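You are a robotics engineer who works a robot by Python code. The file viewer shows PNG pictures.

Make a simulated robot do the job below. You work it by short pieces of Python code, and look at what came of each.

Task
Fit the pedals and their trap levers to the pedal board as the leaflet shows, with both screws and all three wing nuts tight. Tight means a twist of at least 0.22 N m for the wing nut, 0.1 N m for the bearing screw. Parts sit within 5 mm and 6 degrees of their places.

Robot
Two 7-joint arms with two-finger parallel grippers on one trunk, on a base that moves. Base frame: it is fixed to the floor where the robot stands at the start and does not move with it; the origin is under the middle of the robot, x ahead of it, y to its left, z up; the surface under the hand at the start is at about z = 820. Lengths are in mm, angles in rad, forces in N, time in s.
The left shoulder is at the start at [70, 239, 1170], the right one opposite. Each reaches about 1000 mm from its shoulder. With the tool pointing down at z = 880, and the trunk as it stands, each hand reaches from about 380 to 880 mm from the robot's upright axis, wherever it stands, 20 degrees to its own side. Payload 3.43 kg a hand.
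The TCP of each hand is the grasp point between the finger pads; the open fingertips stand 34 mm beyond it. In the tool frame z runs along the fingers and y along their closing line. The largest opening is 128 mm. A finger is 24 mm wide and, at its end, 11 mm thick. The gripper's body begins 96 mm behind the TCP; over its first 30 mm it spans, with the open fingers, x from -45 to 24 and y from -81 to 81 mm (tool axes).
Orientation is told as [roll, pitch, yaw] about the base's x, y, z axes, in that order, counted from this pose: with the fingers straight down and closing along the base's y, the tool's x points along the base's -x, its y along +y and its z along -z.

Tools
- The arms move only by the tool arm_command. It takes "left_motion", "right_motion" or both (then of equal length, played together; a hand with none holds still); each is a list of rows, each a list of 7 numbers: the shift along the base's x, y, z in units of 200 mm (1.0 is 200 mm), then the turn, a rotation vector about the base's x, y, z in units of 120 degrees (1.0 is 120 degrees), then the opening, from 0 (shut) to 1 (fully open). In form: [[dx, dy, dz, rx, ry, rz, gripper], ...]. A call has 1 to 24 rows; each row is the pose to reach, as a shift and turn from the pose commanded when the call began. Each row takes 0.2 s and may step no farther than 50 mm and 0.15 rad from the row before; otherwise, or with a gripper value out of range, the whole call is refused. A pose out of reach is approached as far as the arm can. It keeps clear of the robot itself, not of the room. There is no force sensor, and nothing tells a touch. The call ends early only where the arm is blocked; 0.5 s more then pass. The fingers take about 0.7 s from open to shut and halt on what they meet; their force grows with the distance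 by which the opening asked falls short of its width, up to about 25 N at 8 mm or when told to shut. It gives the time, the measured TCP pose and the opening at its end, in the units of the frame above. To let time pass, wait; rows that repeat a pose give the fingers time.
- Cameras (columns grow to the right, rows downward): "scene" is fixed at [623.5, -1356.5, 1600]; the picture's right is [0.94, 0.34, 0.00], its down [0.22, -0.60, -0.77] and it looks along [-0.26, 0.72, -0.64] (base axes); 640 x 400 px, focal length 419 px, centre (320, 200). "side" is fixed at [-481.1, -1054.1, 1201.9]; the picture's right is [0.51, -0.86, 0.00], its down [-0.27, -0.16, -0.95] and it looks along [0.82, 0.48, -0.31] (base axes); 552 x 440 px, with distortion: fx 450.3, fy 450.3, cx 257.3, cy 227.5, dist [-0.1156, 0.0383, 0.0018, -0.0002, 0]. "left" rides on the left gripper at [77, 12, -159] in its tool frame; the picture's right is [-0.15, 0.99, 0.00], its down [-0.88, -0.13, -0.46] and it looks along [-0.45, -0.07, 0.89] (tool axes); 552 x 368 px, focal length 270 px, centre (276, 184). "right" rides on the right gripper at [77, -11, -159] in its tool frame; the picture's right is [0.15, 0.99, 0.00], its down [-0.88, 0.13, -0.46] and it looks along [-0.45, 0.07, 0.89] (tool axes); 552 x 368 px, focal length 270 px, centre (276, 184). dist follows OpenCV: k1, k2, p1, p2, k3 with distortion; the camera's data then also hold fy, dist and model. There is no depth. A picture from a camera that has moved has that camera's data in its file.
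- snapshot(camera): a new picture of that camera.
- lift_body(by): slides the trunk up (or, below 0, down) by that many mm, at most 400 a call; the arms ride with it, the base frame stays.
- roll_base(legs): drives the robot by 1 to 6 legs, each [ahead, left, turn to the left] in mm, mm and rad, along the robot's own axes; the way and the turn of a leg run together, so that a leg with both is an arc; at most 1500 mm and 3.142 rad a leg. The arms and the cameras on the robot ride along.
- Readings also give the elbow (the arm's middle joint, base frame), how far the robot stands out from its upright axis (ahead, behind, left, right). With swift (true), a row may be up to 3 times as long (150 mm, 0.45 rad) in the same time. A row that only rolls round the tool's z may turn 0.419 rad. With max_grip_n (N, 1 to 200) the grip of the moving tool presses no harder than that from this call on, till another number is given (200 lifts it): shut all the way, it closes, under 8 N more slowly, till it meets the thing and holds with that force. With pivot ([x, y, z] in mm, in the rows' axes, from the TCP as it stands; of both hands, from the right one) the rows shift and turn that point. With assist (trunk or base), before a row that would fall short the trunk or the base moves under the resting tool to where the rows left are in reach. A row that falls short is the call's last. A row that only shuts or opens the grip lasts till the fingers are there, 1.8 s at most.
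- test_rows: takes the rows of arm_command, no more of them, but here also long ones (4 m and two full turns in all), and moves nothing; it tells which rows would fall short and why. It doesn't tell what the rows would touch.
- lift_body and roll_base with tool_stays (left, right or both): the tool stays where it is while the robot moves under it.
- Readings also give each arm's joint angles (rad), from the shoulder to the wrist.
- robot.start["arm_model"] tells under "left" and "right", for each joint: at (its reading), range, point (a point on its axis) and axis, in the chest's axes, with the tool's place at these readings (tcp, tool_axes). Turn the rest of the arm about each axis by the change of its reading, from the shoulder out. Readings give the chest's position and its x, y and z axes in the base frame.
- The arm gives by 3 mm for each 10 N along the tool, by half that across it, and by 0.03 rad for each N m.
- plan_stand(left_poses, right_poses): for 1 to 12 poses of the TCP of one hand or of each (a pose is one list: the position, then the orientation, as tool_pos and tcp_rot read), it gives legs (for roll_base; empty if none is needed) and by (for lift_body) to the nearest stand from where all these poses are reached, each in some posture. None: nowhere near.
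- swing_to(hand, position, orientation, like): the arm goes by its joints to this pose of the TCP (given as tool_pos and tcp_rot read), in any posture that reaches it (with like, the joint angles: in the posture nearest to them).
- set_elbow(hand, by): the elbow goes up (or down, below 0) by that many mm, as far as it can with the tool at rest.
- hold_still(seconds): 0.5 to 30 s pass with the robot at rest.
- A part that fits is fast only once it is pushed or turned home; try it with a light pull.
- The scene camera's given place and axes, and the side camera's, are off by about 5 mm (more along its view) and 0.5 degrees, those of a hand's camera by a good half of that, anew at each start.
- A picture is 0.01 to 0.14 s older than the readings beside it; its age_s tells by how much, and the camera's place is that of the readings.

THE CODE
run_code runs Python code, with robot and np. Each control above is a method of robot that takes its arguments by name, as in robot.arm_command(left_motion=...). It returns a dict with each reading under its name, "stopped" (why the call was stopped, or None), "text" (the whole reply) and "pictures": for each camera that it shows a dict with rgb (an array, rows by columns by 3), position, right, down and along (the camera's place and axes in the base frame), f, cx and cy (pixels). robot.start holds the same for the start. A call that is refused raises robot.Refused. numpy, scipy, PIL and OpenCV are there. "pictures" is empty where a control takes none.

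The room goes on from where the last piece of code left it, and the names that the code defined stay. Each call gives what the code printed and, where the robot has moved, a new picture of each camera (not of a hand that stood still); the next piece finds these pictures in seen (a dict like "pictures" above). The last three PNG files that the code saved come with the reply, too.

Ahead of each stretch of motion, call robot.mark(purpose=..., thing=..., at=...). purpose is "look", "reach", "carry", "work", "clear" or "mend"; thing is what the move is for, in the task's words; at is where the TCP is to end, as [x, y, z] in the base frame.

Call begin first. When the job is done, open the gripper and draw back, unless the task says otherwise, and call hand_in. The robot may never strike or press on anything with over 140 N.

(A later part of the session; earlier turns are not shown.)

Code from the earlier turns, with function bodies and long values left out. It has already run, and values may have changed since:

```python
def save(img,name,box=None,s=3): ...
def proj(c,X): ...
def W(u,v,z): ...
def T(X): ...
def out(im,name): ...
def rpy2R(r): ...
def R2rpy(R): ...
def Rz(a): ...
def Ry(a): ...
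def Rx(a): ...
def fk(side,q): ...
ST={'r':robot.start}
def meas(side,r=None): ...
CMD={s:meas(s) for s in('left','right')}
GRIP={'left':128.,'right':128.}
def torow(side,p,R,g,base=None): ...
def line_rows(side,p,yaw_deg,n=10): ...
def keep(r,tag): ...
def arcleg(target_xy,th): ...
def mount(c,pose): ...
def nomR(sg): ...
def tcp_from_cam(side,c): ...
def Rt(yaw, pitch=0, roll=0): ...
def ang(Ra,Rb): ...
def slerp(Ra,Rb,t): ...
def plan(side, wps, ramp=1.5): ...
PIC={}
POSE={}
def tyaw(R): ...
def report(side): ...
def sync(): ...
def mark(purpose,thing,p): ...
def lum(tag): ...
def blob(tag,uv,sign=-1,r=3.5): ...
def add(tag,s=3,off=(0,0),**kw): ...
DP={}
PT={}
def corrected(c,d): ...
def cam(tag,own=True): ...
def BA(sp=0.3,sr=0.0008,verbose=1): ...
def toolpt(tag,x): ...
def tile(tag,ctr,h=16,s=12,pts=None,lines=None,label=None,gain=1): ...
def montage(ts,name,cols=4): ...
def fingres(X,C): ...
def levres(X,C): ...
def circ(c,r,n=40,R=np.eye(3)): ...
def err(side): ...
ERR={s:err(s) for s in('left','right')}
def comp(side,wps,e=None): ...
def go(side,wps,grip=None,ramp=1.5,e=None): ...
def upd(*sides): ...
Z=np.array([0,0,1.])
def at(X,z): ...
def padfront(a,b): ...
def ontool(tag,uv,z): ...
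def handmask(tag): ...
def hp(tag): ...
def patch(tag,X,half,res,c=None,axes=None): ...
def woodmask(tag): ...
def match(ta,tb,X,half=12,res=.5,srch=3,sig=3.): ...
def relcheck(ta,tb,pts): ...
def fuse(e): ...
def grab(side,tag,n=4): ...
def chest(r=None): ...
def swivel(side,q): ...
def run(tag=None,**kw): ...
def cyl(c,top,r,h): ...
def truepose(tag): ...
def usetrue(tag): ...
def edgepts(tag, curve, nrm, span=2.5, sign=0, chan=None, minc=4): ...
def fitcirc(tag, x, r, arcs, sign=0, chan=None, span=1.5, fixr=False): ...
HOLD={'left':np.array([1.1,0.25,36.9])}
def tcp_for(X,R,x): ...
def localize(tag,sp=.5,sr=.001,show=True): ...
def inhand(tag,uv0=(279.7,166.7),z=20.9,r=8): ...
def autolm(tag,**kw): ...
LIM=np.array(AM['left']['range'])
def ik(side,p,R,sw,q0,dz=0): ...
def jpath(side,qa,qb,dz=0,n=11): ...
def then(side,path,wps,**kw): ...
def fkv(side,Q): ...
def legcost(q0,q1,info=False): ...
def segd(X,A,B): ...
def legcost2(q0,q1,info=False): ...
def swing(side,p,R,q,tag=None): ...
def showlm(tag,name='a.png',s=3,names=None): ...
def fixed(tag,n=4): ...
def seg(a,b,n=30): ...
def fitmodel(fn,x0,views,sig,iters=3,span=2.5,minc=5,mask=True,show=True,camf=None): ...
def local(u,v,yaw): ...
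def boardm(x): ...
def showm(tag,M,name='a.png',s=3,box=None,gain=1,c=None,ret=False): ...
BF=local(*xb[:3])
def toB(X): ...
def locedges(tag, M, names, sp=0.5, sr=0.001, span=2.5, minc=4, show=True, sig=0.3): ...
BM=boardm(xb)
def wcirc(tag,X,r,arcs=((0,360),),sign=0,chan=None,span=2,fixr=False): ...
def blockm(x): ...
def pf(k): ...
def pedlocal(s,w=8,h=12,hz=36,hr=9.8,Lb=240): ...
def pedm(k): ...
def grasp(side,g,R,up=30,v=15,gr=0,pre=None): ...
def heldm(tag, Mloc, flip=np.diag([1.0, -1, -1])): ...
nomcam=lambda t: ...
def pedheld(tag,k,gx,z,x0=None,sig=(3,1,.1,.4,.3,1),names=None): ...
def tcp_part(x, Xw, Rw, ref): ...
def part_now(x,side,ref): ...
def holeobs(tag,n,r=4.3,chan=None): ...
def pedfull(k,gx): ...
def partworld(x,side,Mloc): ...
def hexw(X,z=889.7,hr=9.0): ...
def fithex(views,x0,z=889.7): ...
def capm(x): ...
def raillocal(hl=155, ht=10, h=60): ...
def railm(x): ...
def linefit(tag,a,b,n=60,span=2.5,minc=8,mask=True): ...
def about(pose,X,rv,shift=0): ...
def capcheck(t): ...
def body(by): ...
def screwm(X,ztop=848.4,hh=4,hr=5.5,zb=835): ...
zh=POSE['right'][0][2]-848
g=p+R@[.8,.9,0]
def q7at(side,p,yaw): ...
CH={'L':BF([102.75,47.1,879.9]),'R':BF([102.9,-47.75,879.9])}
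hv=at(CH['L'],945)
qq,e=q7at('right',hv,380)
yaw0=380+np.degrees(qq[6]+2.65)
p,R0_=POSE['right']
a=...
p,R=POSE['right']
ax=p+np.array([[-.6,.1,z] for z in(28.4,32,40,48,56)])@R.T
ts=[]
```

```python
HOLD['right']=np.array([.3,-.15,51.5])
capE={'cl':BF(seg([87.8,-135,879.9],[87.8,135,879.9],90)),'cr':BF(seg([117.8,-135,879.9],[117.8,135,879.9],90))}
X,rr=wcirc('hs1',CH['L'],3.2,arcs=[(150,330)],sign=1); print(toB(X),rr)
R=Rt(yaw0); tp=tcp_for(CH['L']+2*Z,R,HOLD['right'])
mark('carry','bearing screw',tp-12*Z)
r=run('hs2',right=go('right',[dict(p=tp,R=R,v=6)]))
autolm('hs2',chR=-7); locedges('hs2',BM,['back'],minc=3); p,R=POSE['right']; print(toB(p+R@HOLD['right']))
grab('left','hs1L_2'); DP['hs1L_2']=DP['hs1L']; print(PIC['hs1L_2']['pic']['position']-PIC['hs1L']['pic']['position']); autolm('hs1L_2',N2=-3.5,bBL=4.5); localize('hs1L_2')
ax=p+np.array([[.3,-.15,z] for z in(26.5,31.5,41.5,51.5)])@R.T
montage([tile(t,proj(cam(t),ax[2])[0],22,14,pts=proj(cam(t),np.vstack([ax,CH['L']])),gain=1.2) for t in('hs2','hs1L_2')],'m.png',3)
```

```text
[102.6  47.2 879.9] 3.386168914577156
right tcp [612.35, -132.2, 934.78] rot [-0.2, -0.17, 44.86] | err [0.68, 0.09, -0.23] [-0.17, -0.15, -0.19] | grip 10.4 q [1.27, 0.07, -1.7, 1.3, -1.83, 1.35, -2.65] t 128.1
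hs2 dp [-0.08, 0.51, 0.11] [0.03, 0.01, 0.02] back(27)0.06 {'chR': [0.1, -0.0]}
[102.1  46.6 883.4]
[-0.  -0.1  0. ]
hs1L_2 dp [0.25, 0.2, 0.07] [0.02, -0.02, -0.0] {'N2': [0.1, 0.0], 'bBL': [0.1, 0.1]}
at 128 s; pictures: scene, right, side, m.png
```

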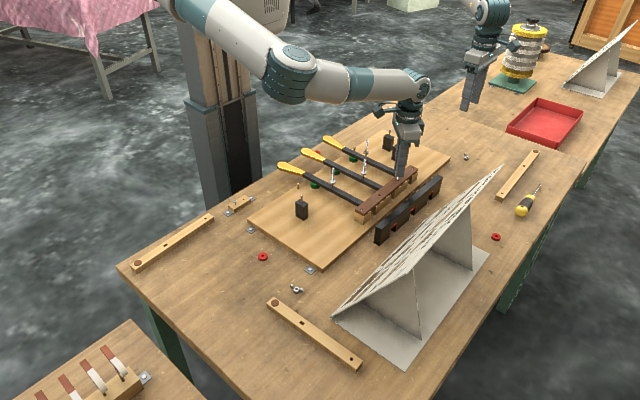

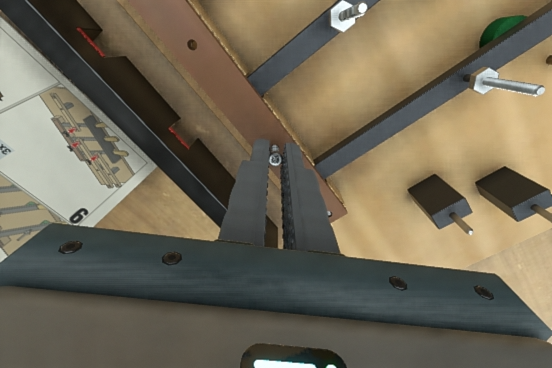

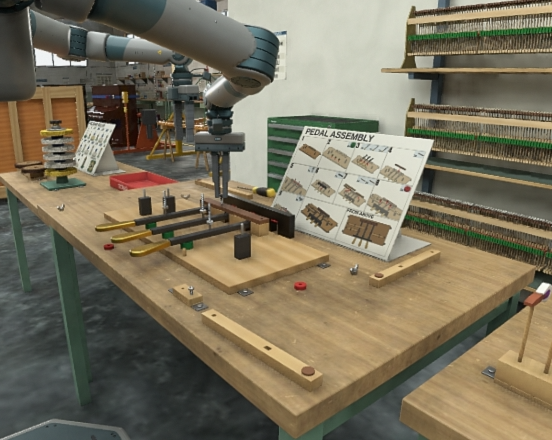

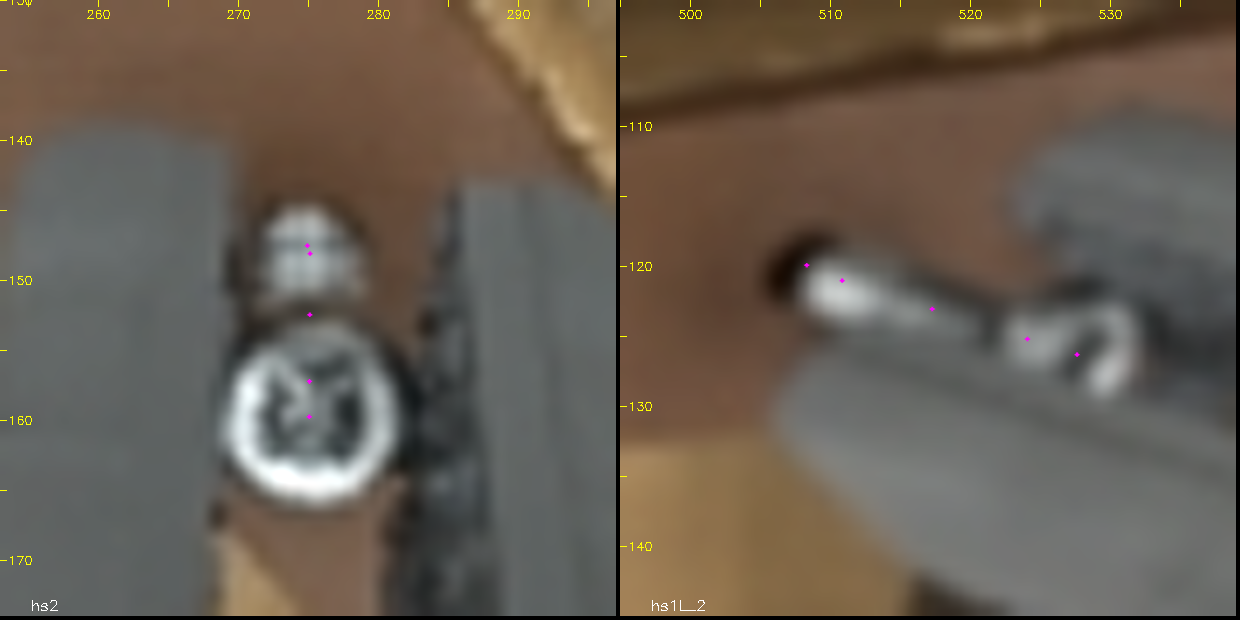

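```python
CH['L']=BF([102.7,47.15,879.9])
R=Rt(yaw0); tp=tcp_for(CH['L'],R,HOLD['right'])
r=run('hs3',right=go('right',[dict(p=tp+2*Z,R=R,v=1.5,b=0),dict(p=tp-5*Z,v=2.5)]))
def scheck(t,hole='L',lm='chR'):
    autolm(t,**{lm:-7}); locedges(t,BM,['back'],minc=3); p,R=POSE['right']; print('tip',toB(p+R@HOLD['right']),'errz',round(ERR['right'][0][2],2))
    grab('left',t+'L'); autolm(t+'L',N2=-3.5,bBL=4.5); localize(t+'L',show=False)
    ax=p+np.array([[*HOLD['right'][:2],z] for z in(26.5,31.5,41.5,51.5)])@R.T
    montage([tile(k,proj(cam(k),ax[2])[0],22,14,pts=proj(cam(k),np.vstack([ax,CH[hole]])),gain=1.2) for k in(t,t+'L')],'m.png',3)
scheck('hs3')
```

```text
right tcp [613.17, -132.54, 924.73] rot [0.29, -0.17, 45.36] | err [0.67, -0.81, -1.74] [0.16, -0.09, -0.01] | grip 10.4 q [1.26, 0.07, -1.71, 1.28, -1.83, 1.33, -2.67] t 129.5
hs3 dp [-0.35, 0.65, 0.05] [0.03, 0.02, 0.02] back(25)0.07 {'chR': [0.1, -0.0]}
tip [103.   46.4 873.5] errz -1.45
at 129 s; pictures: scene, right, side, m.png
```

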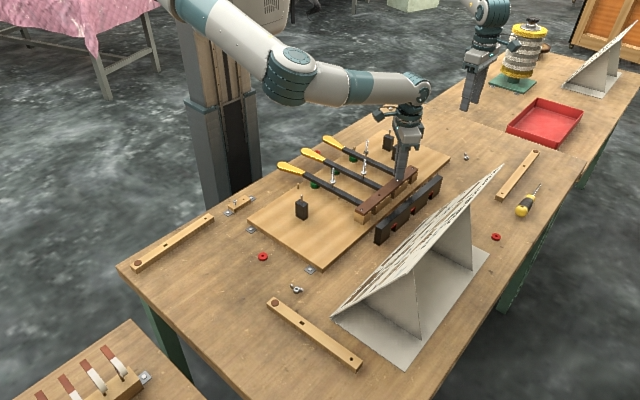

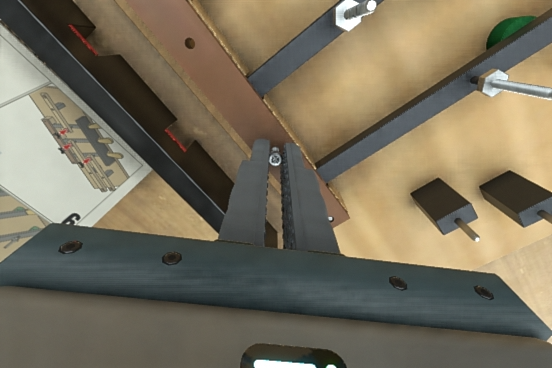

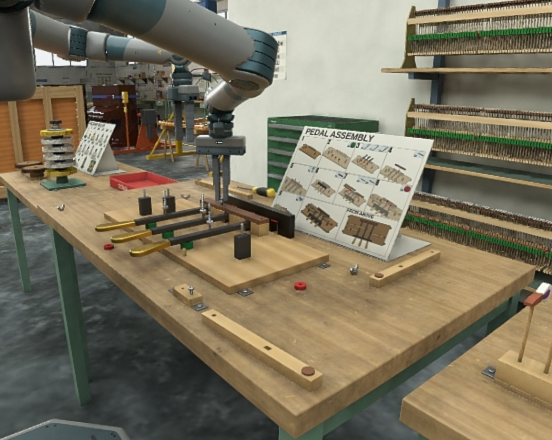

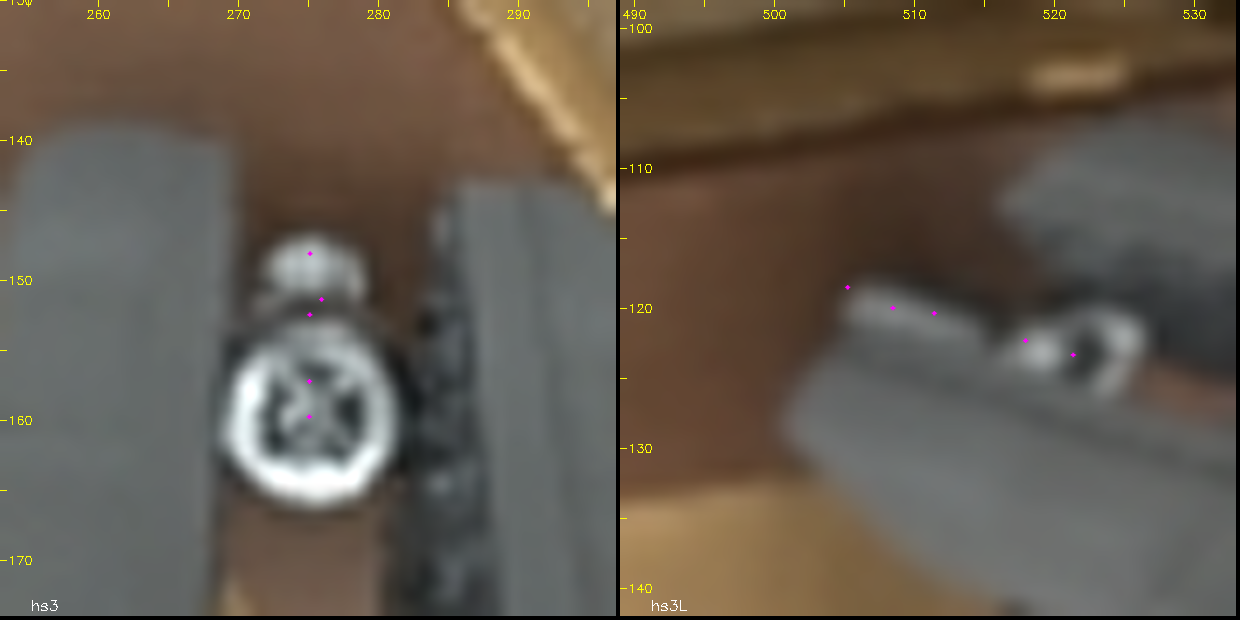

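```python
R=Rt(yaw0); tp=tcp_for(at(CH['L'],866.5),R,HOLD['right']); p=POSE['right'][0]
tp[:2]=(tp[:2]+p[:2])/2
r=run('hs4',right=go('right',[dict(p=tp,v=2.5)]))
scheck('hs4')
```

```text
right tcp [612.86, -132.73, 917.46] rot [0.37, -0.1, 45.38] | err [0.51, -1.5, -1.99] [0.17, 0.01, 0.0] | grip 10.4 q [1.25, 0.06, -1.71, 1.26, -1.83, 1.32, -2.68] t 130.6
hs4 dp [-0.35, 1.19, 0.06] [0.04, 0.03, 0.02] back(25)0.18 {'chR': [0.1, -0.1]}
tip [102.9  46.7 866.5] errz -1.45
at 131 s; pictures: scene, right, side, m.png
```

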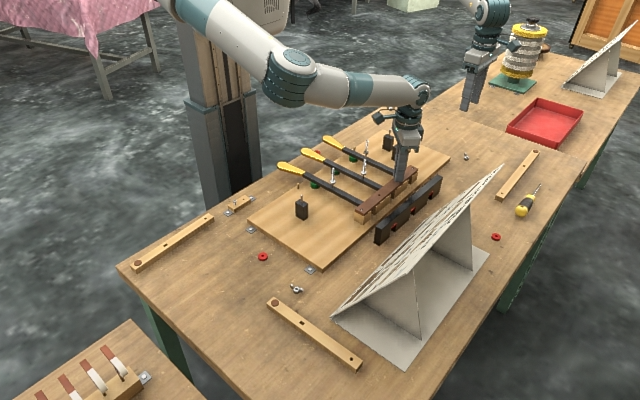

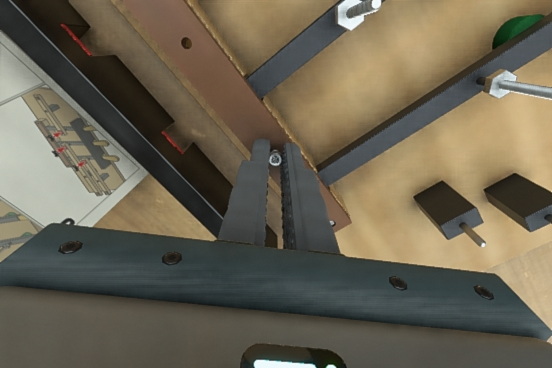

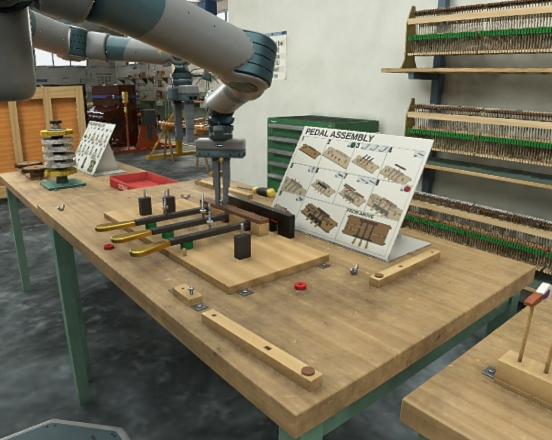

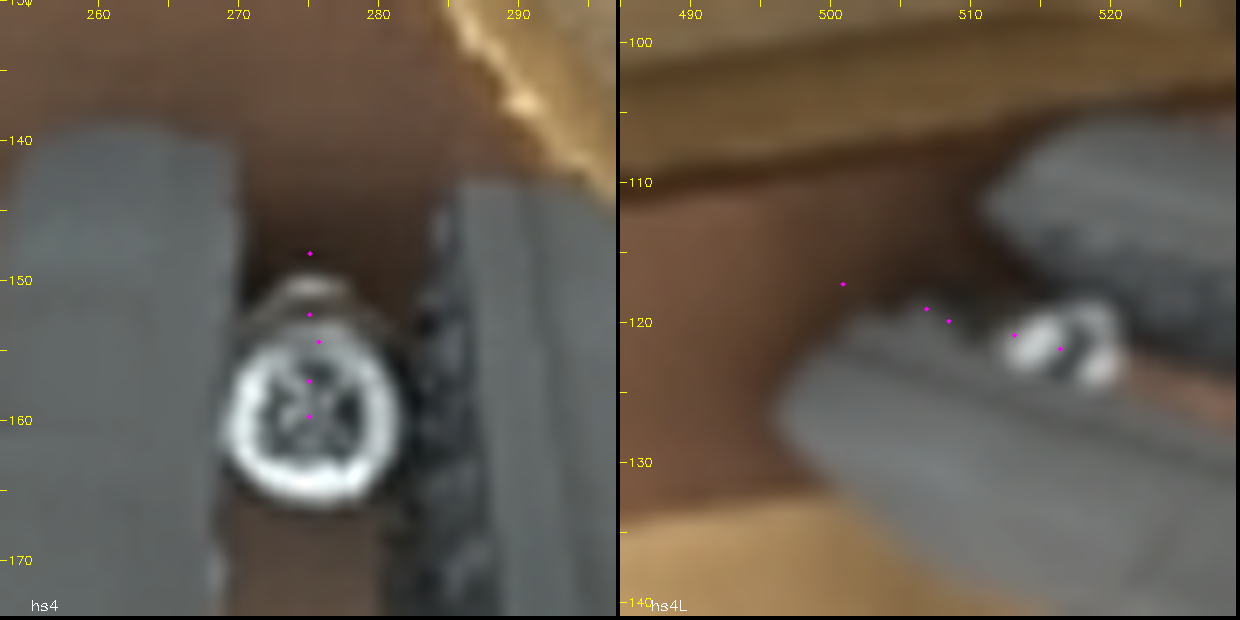

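```python
r=run('hs5',right=go('right',[dict(p=POSE['right'][0]-3.2*Z,v=2)]))
scheck('hs5')
```

```text
right tcp [613.6, -131.13, 915.42] rot [0.34, -0.15, 45.4] | err [1.26, 0.1, -0.83] [0.19, -0.04, 0.02] | grip 10.5 q [1.25, 0.06, -1.71, 1.26, -1.84, 1.32, -2.68] t 131.6
hs5 dp [-0.14, -0.12, -0.23] [-0.0, 0.02, 0.0] back(25)0.10 {'chR': [0.1, -0.1]}
tip [102.6  47.3 864.1] errz -0.68
at 132 s; pictures: scene, right, side, m.png
```

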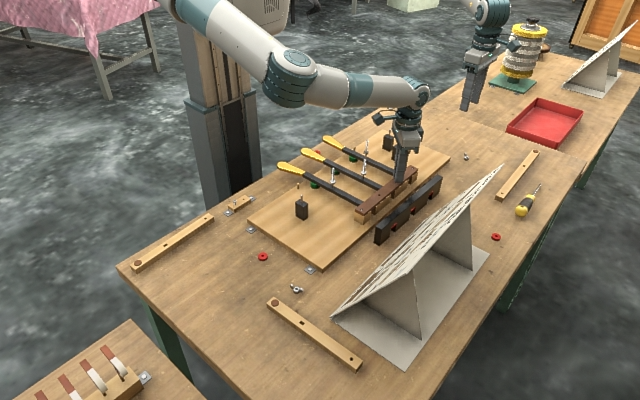

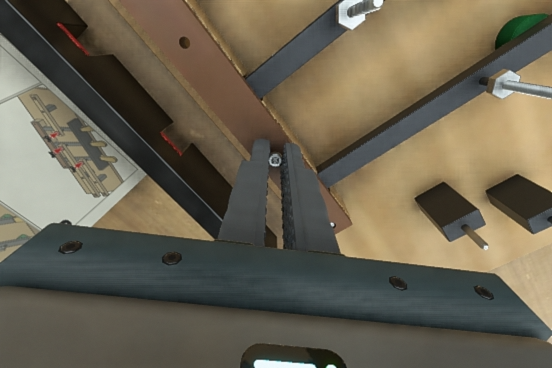

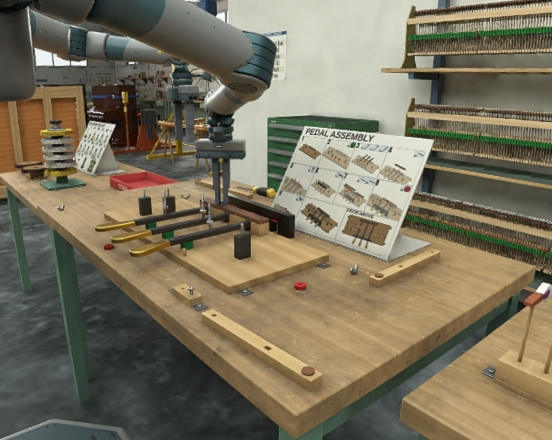

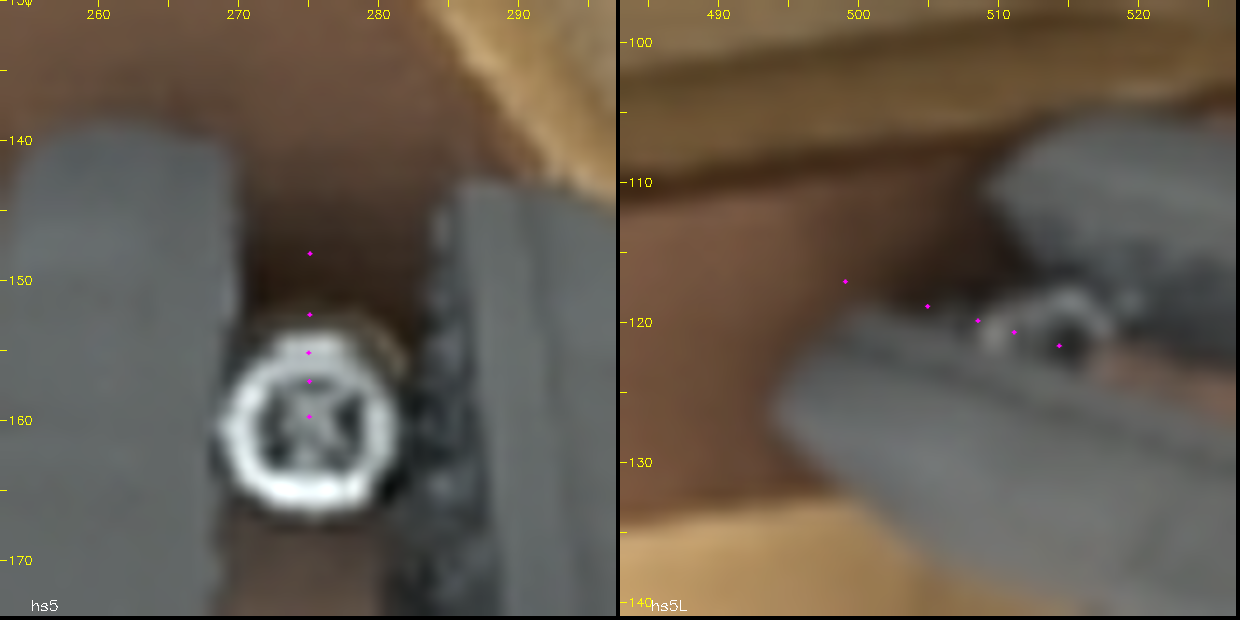

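```python
def roll(pose,th,dz=0,g=0,step=.40,shift=0,ramp=1.0):
    # roll about the tool's own z (th>0: clockwise seen from above), sinking by dz
    p,R=pose; n=int(np.ceil(abs(th)/step+ramp)); t=np.arange(1,n+1.); vm=1/(n-ramp)
    s=np.where(t<ramp,vm*t*t/2/max(ramp,1e-6),np.where(t>n-ramp,1-vm*(n-t)**2/2/max(ramp,1e-6),vm*(t-ramp/2)))
    return [(p-dz*k*Z+np.array(shift)*k,R@Rz(th*k),g) for k in s]
mark('work','bearing screw',POSE['right'][0]-Z)
r=run('ts1',right=roll(CMD['right'],5.4,dz=.5,step=.36))
def scheck2(t):
    locedges(t,{**BM,**capE},['back','cl','cr'],minc=3); p,R=POSE['right']; print('axis at cap',toB(p+R@[0,0,34]),'errz',round(ERR['right'][0][2],2))
    grab('left',t+'L'); autolm(t+'L',N2=-3.5,bBL=4.5); localize(t+'L',show=False)
    ax=np.array([at(CH[HOLE],z) for z in(879.9,885,890,895)])
    montage([tile(k,proj(cam(k),ax[1])[0],22,14,pts=proj(cam(k),ax),gain=1.2) for k in(t,t+'L')],'m.png',3)
HOLE='L'; scheck2('ts1')
```

```text
Traceback (most recent call last):
  File "code89", line 8, in <module>
    r=run('ts1',right=roll(CMD['right'],5.4,dz=.5,step=.36))
  File "code23", line 10, in run
    if 'short' in t: raise RuntimeError('not run: '+t)
                     ^^^^^^^^^^^^^^^^^^^^^^^^^^^^^^^^^
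RuntimeError: not run: right hand would fall short: row 10, 11, 12, 13, 14, 15, 16 (row 10: joint 7 at its end (1 is at the shoulder); short by 0.0 mm and 2.531 rad; another posture of the arm reaches the last pose; with assist the robot looks for a place from which the rows are in reach)
at 132 s; pictures: scene, side
```

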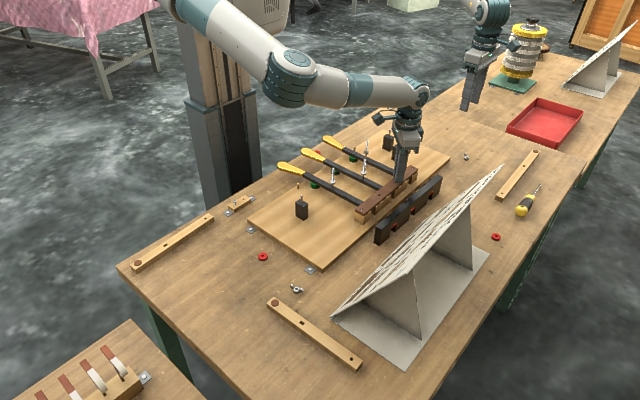

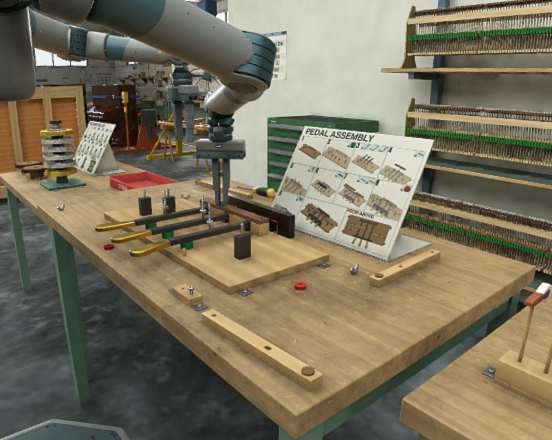

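```python
def torows(side,path):
    rows=[]; prev=np.zeros(3); k=np.radians(120)
    for x in path:
        r=torow(side,*x); rv=np.array(r[3:6])*k; n=np.linalg.norm(rv)
        if n>1e-9: rv=min((rv+rv/n*2*np.pi*j for j in(-1,0,1)),key=lambda v:np.linalg.norm(v-prev))
        prev=rv; rows.append([float(v) for v in r[:3]+list(rv/k)+r[6:]])
    return rows
def run(tag=None,check=True,pics=True,**kw):
    mo={s:list(kw.pop(s)) for s in('left','right') if s in kw}; n=max(len(m) for m in mo.values())
    for s in mo: mo[s]+=[mo[s][-1]]*(n-len(mo[s]))
    if check and 'assist' not in kw:
        k=int(np.ceil(n/24)); idx=sorted(set(range(n-1,-1,-k))); rw={s:torows(s,mo[s]) for s in mo}
        t=robot.test_rows(**{s+'_motion':[rw[s][i] for i in idx] for s in mo})['text']
        if 'short' in t or check=='only': raise RuntimeError(f'not run ({n} rows): '+t)
    nc=int(np.ceil(n/24)); sz=int(np.ceil(n/nc))
    for a in range(0,n,sz):
        r=robot.arm_command(**{s+'_motion':torows(s,mo[s][a:a+sz]) for s in mo},**kw); ST['r']=r
        for s in mo: x=mo[s][a:a+sz][-1]; CMD[s]=(x[0],x[1]); GRIP[s]=x[2]
        if r['stopped'] or 'out of reach' in r['text']:
            print('!!! STOPPED',r['text'])
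            for s in mo: CMD[s]=meas(s)
            raise RuntimeError('stopped')
    if pics:
        for s in mo: grab(s,(tag or 'x')+('' if len(mo)==1 else '_'+s[0])); report(s)
    return r
r=run('ts1',right=roll(CMD['right'],5.4,dz=.5,step=.36))
def scheck2(t):
    locedges(t,{**BM,**capE},['back','cl','cr'],minc=3); p,R=POSE['right']; print('axis at cap',toB(p+R@[0,0,34]),'errz',round(ERR['right'][0][2],2))
    grab('left',t+'L'); autolm(t+'L',N2=-3.5,bBL=4.5); localize(t+'L',show=False)
    ax=np.array([at(CH[HOLE],z) for z in(879.9,885,890,895)])
    montage([tile(k,proj(cam(k),ax[1])[0],22,14,pts=proj(cam(k),ax),gain=1.2) for k in(t,t+'L')],'m.png',3)
HOLE='L'; scheck2('ts1')
```

```text
right tcp [613.86, -131.58, 913.94] rot [0.2, -0.41, 95.78] | err [1.52, -0.35, -1.81] [0.23, 0.06, -0.19] | grip 10.4 q [0.88, -0.0, -1.08, 1.25, -2.38, 1.72, 2.48] t 135.4
ts1 dp [0.18, 0.16, -0.23] [-0.0, 0.0, 0.03] back(20)0.23 cl(29)-0.10 cr(19)-0.26 {}
axis at cap [102.8  47.4 880.2] errz -1.53
at 135 s; pictures: scene, right, side, m.png
```

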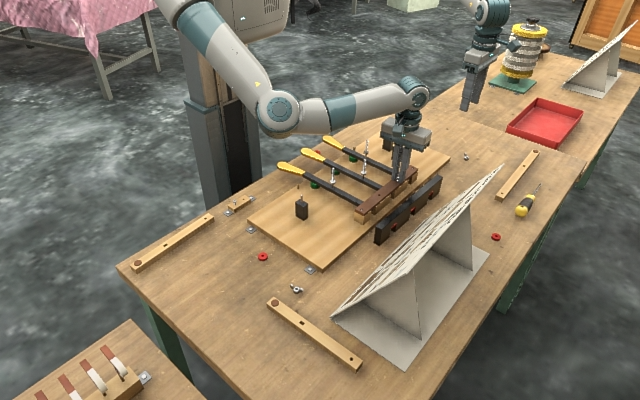

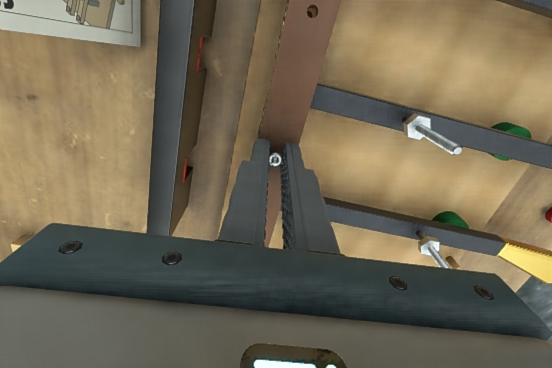

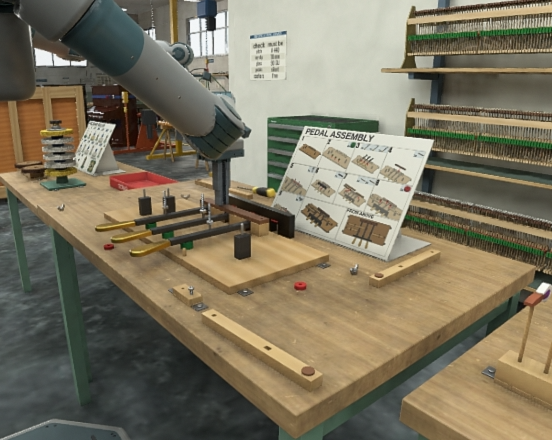

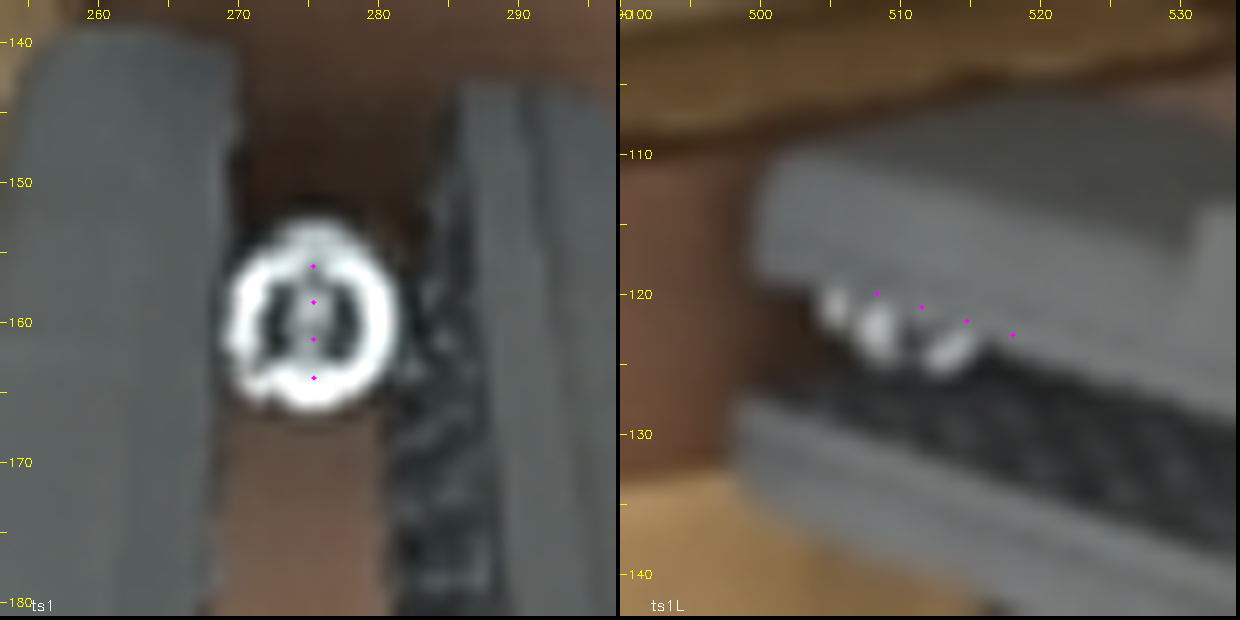

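```python
import inspect
ax=np.array([at(CH[HOLE],z) for z in(879.9,885,890,895)])
montage([tile(k,proj(cam(k),ax[1])[0],22,14,pts=proj(cam(k),ax),gain=1.2) for k in('hs4','hs5','ts1','hs4L','hs5L','ts1L')],'m.png',3)
```

```text
at 135 s; pictures: m.png
```

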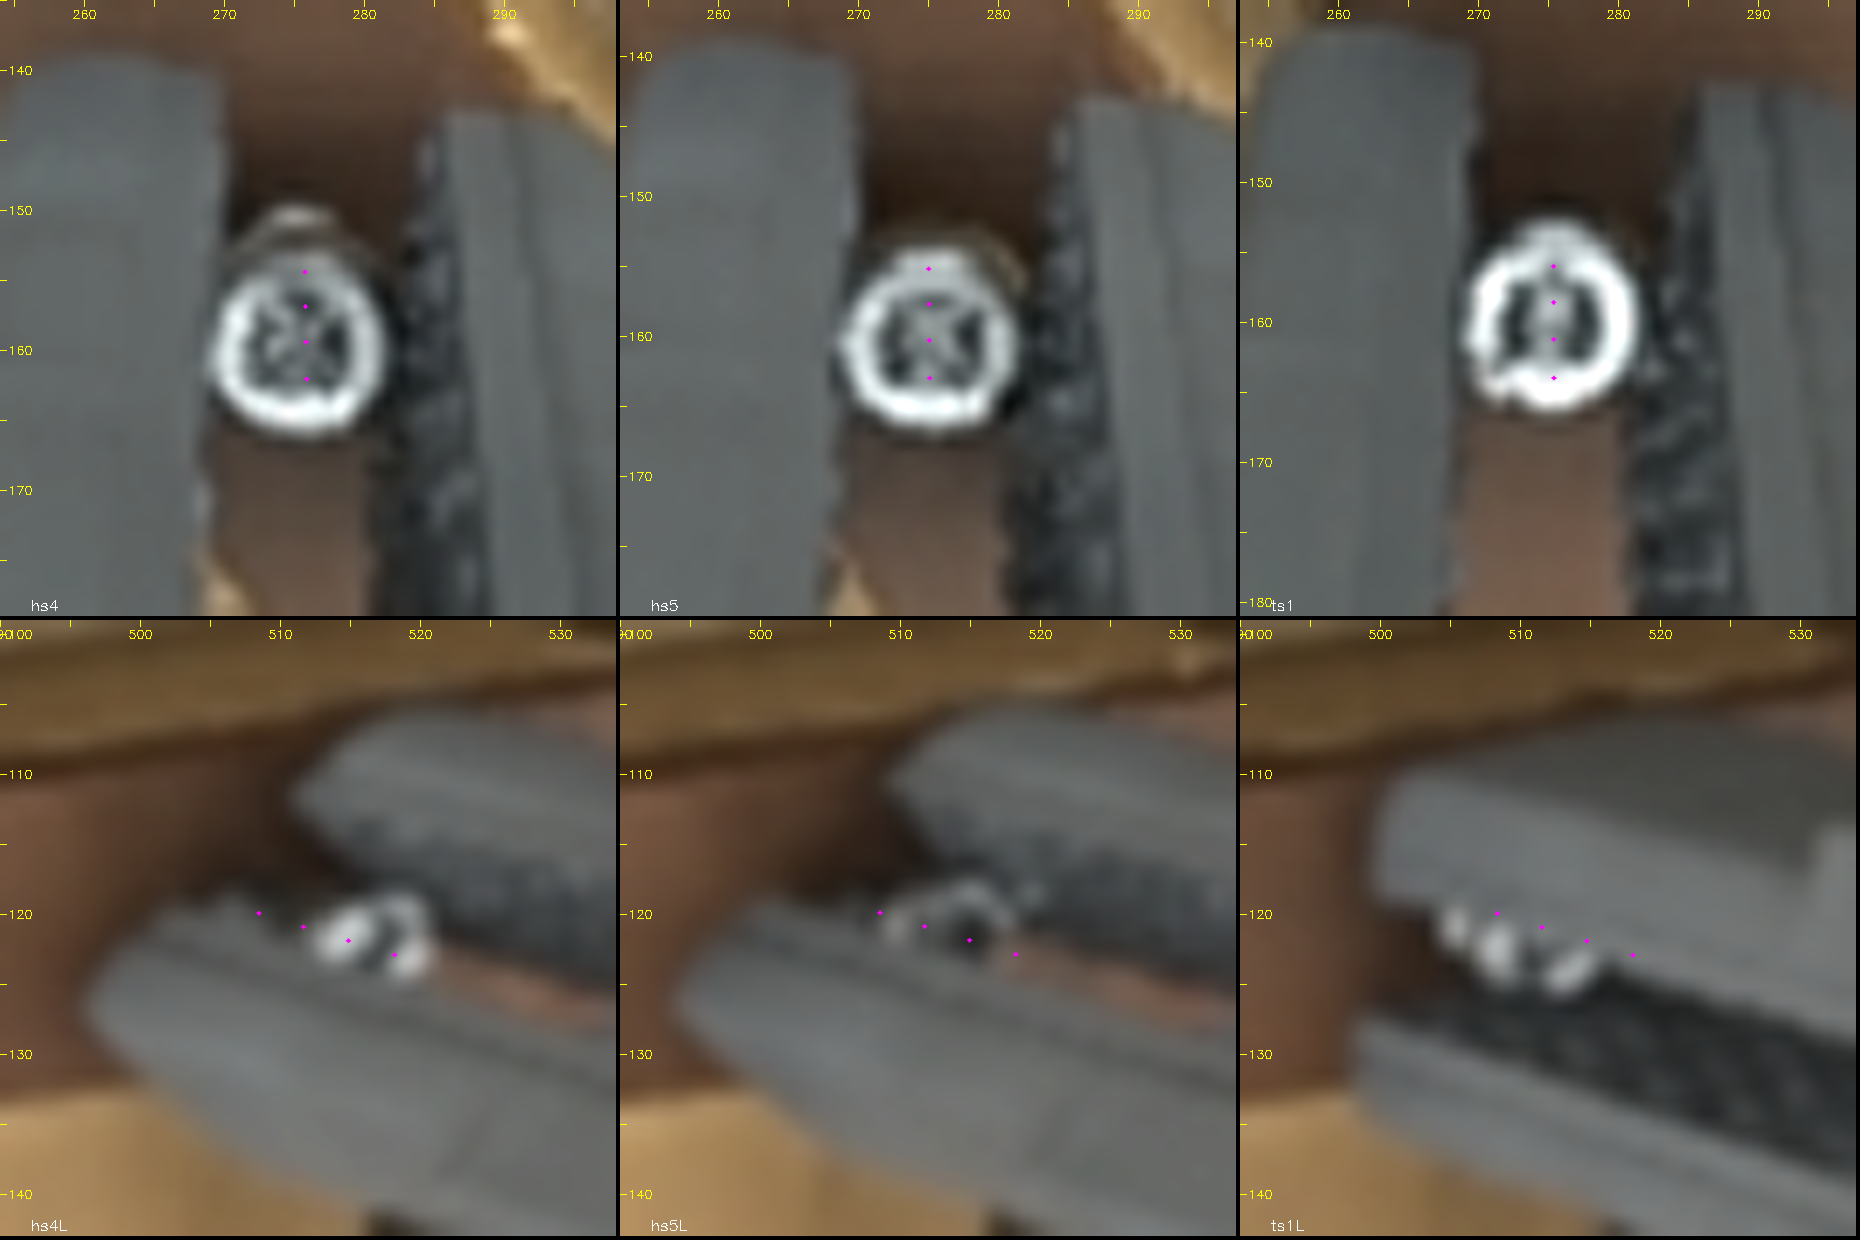

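```python
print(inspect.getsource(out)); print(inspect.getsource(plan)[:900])
im=PIC['leaf']['pic']['rgb']; save(im,'a.png',None,3)
fixed('scene4'); fixed('side4'); save(PIC['scene4']['pic']['rgb'],'b.png',None,2); save(PIC['side4']['pic']['rgb'],'c.png',None,2)
print(ST['r']['text'])
```

```text
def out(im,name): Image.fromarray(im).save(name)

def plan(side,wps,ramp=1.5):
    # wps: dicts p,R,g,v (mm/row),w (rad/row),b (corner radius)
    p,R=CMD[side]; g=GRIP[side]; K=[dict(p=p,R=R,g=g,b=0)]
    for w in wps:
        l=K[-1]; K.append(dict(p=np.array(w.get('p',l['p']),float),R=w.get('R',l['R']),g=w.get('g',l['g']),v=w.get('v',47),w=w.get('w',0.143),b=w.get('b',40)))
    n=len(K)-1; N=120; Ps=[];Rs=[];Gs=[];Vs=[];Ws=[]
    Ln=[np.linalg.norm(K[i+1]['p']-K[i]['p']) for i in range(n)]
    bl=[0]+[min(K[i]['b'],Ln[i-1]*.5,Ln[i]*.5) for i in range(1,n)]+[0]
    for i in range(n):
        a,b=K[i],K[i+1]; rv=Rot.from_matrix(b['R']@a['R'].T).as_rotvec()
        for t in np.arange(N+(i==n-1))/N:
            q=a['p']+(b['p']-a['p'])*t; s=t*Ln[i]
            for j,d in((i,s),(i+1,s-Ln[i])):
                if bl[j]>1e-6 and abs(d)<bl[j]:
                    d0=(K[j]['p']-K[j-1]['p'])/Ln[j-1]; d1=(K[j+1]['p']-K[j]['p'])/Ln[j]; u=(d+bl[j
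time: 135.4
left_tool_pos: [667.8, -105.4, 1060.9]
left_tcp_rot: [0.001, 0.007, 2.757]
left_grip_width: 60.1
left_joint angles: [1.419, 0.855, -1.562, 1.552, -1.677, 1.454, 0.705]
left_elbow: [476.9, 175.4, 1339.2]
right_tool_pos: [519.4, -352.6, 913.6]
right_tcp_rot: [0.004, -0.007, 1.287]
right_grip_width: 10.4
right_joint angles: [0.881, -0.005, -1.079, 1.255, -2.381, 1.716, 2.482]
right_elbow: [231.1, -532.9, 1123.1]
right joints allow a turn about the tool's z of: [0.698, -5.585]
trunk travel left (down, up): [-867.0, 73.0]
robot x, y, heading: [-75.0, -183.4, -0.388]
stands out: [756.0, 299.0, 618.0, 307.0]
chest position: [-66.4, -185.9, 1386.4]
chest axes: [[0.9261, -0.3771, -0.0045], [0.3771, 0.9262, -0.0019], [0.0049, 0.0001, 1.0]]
at 135 s; pictures: a.png, b.png, c.png
```

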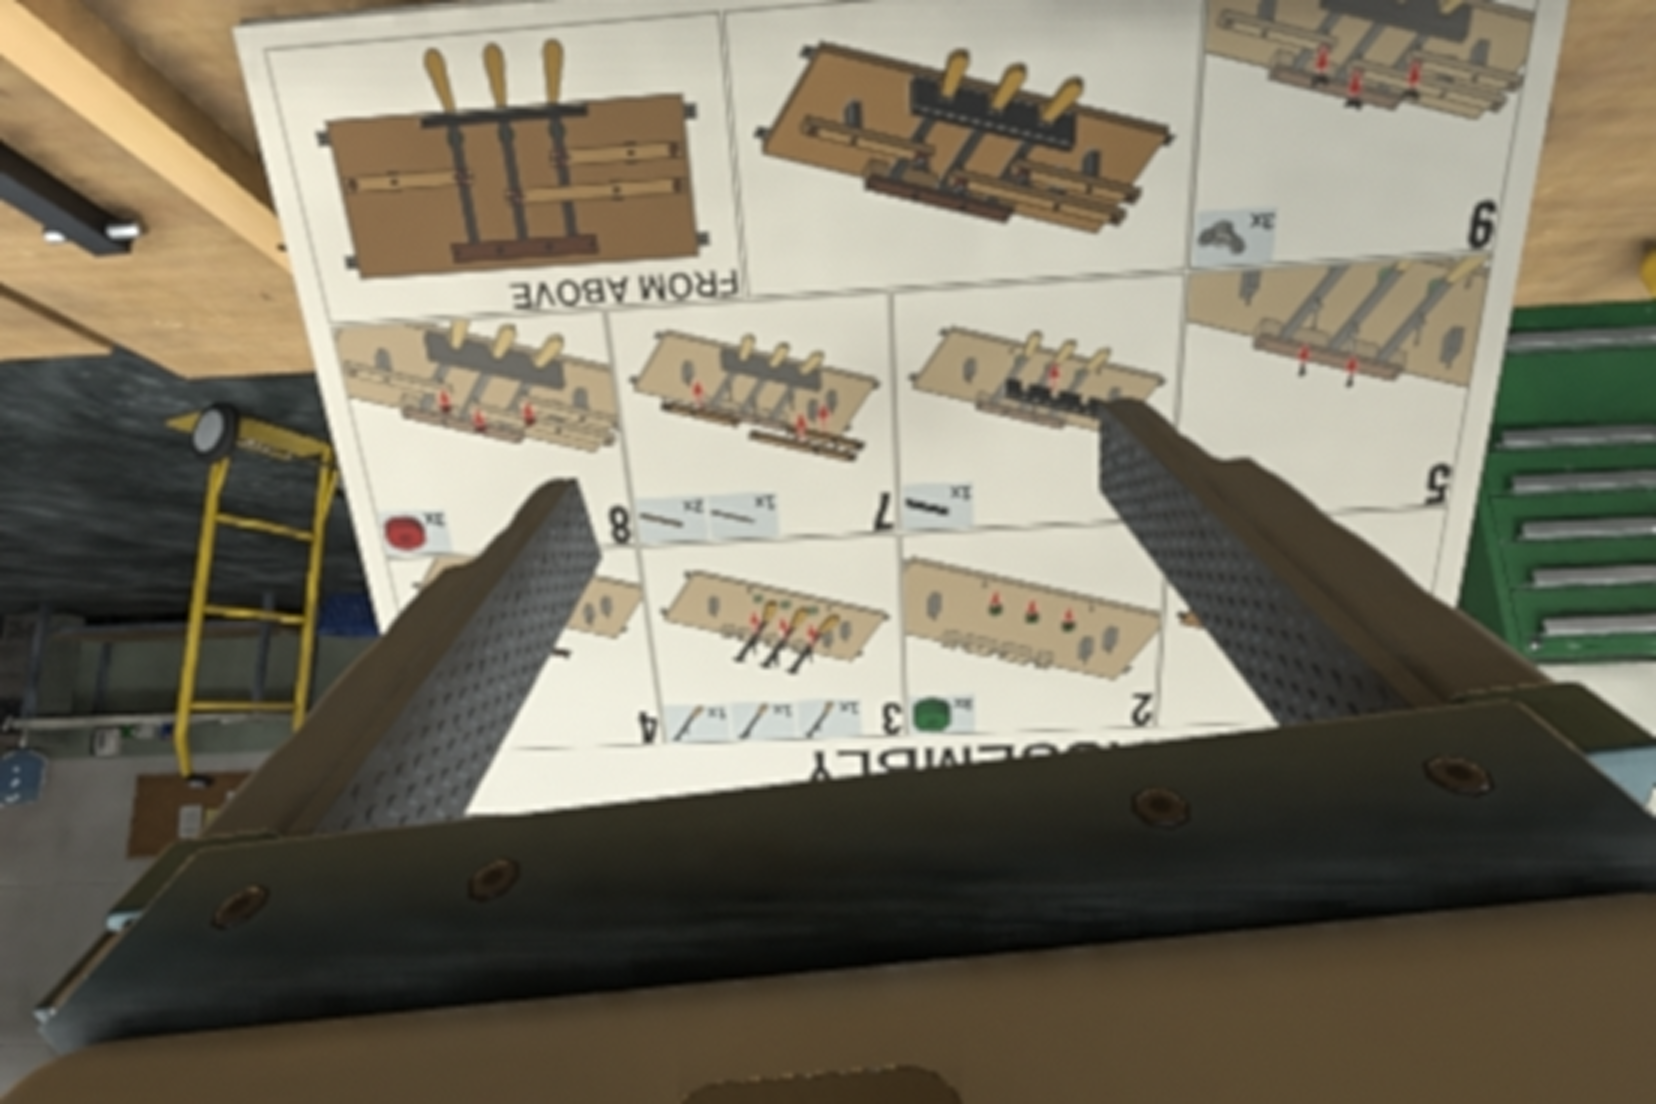

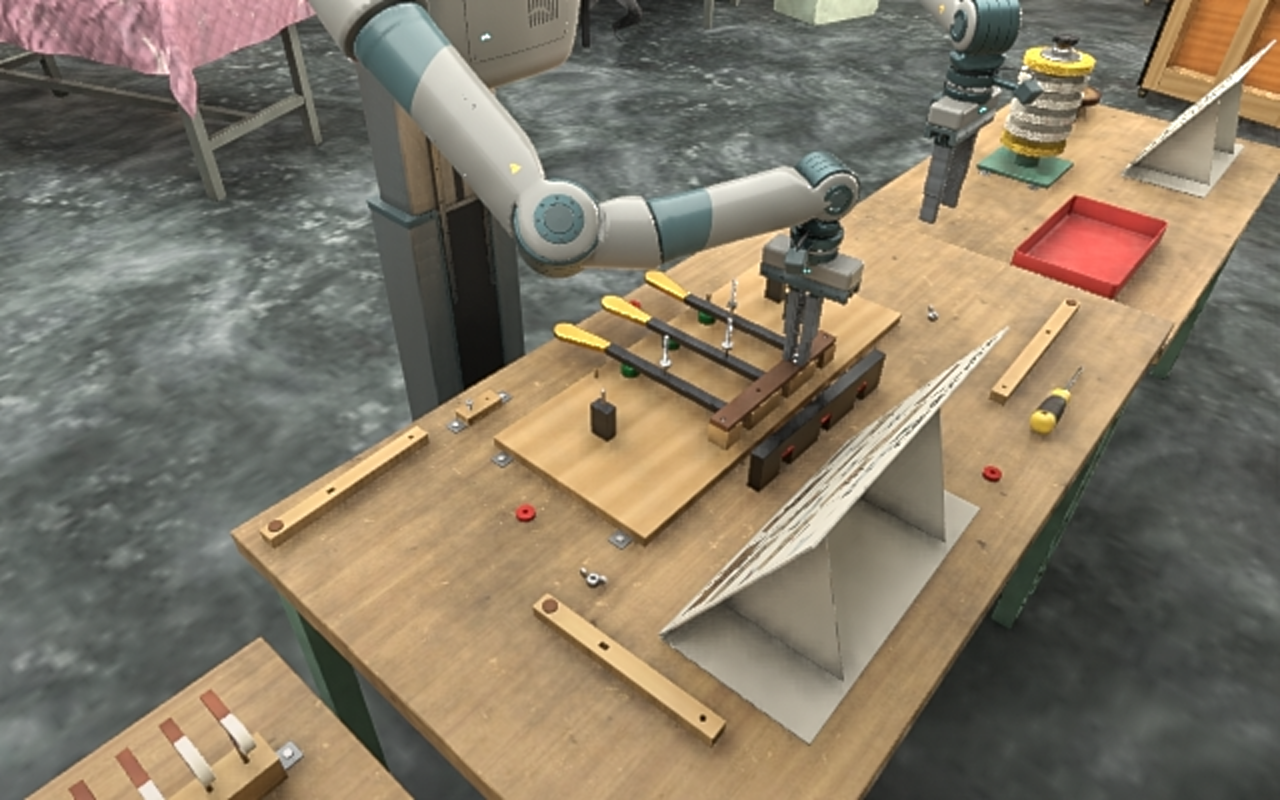

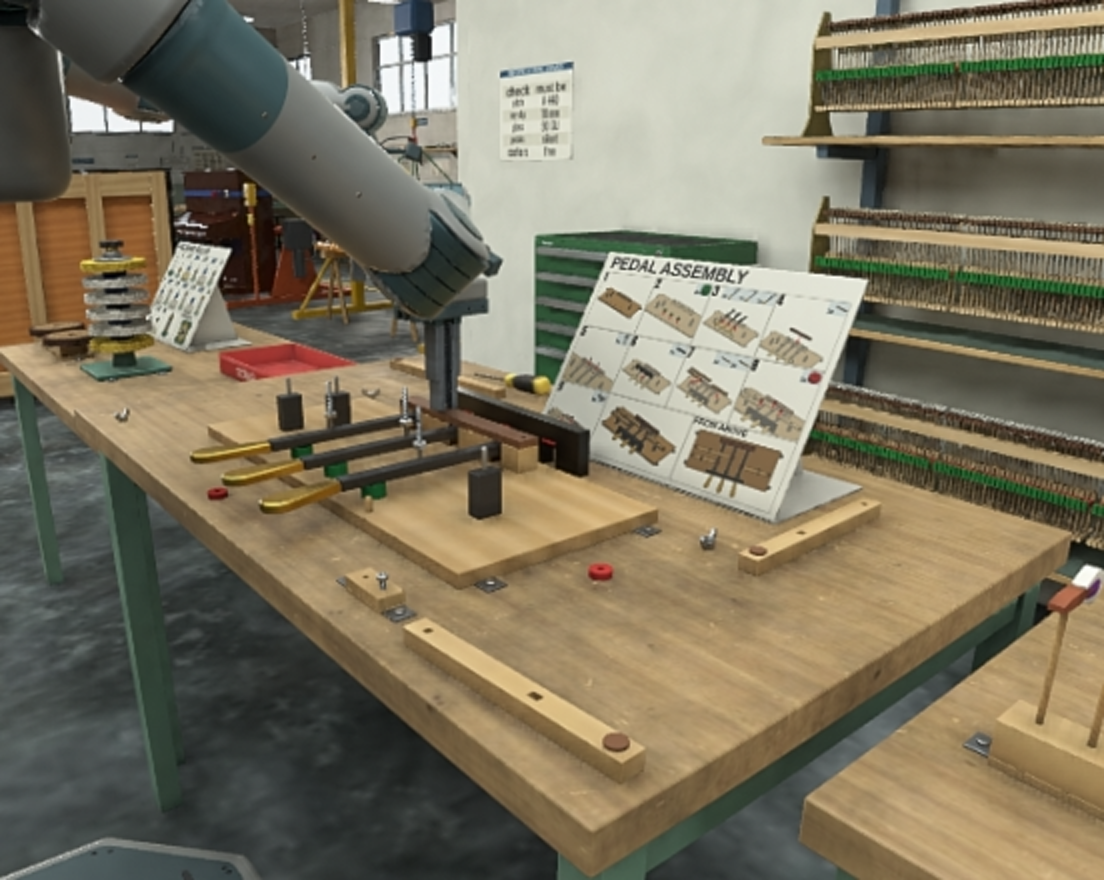

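```python
p,R=CMD['right']
mark('work','bearing screw',POSE['right'][0])
path=[(p+0.5*Z,R,22)]+roll((p+0.5*Z,R),-4.2,dz=-1.0,g=22)
run('tb1',right=path)
scheck2('tb1')
print(ST['r']['right_elbow'])
```

```text
right tcp [614.13, -130.65, 915.65] rot [-0.23, 0.44, -23.45] | err [1.79, 0.58, -1.6] [-0.2, 0.32, -0.07] | grip 22.0 q [1.23, 0.06, -1.68, 1.25, -1.86, 1.35, -1.49] t 138.9
tb1 dp [0.12, 0.33, 0.34] [-0.02, 0.01, -0.07] back(51)-0.41 cl(76)0.10 cr(38)0.11 {}
axis at cap [103.4  48.  881.5] errz -1.79
[278.4, -575.7, 1241.6]
at 139 s; pictures: scene, right, side, m.png
```

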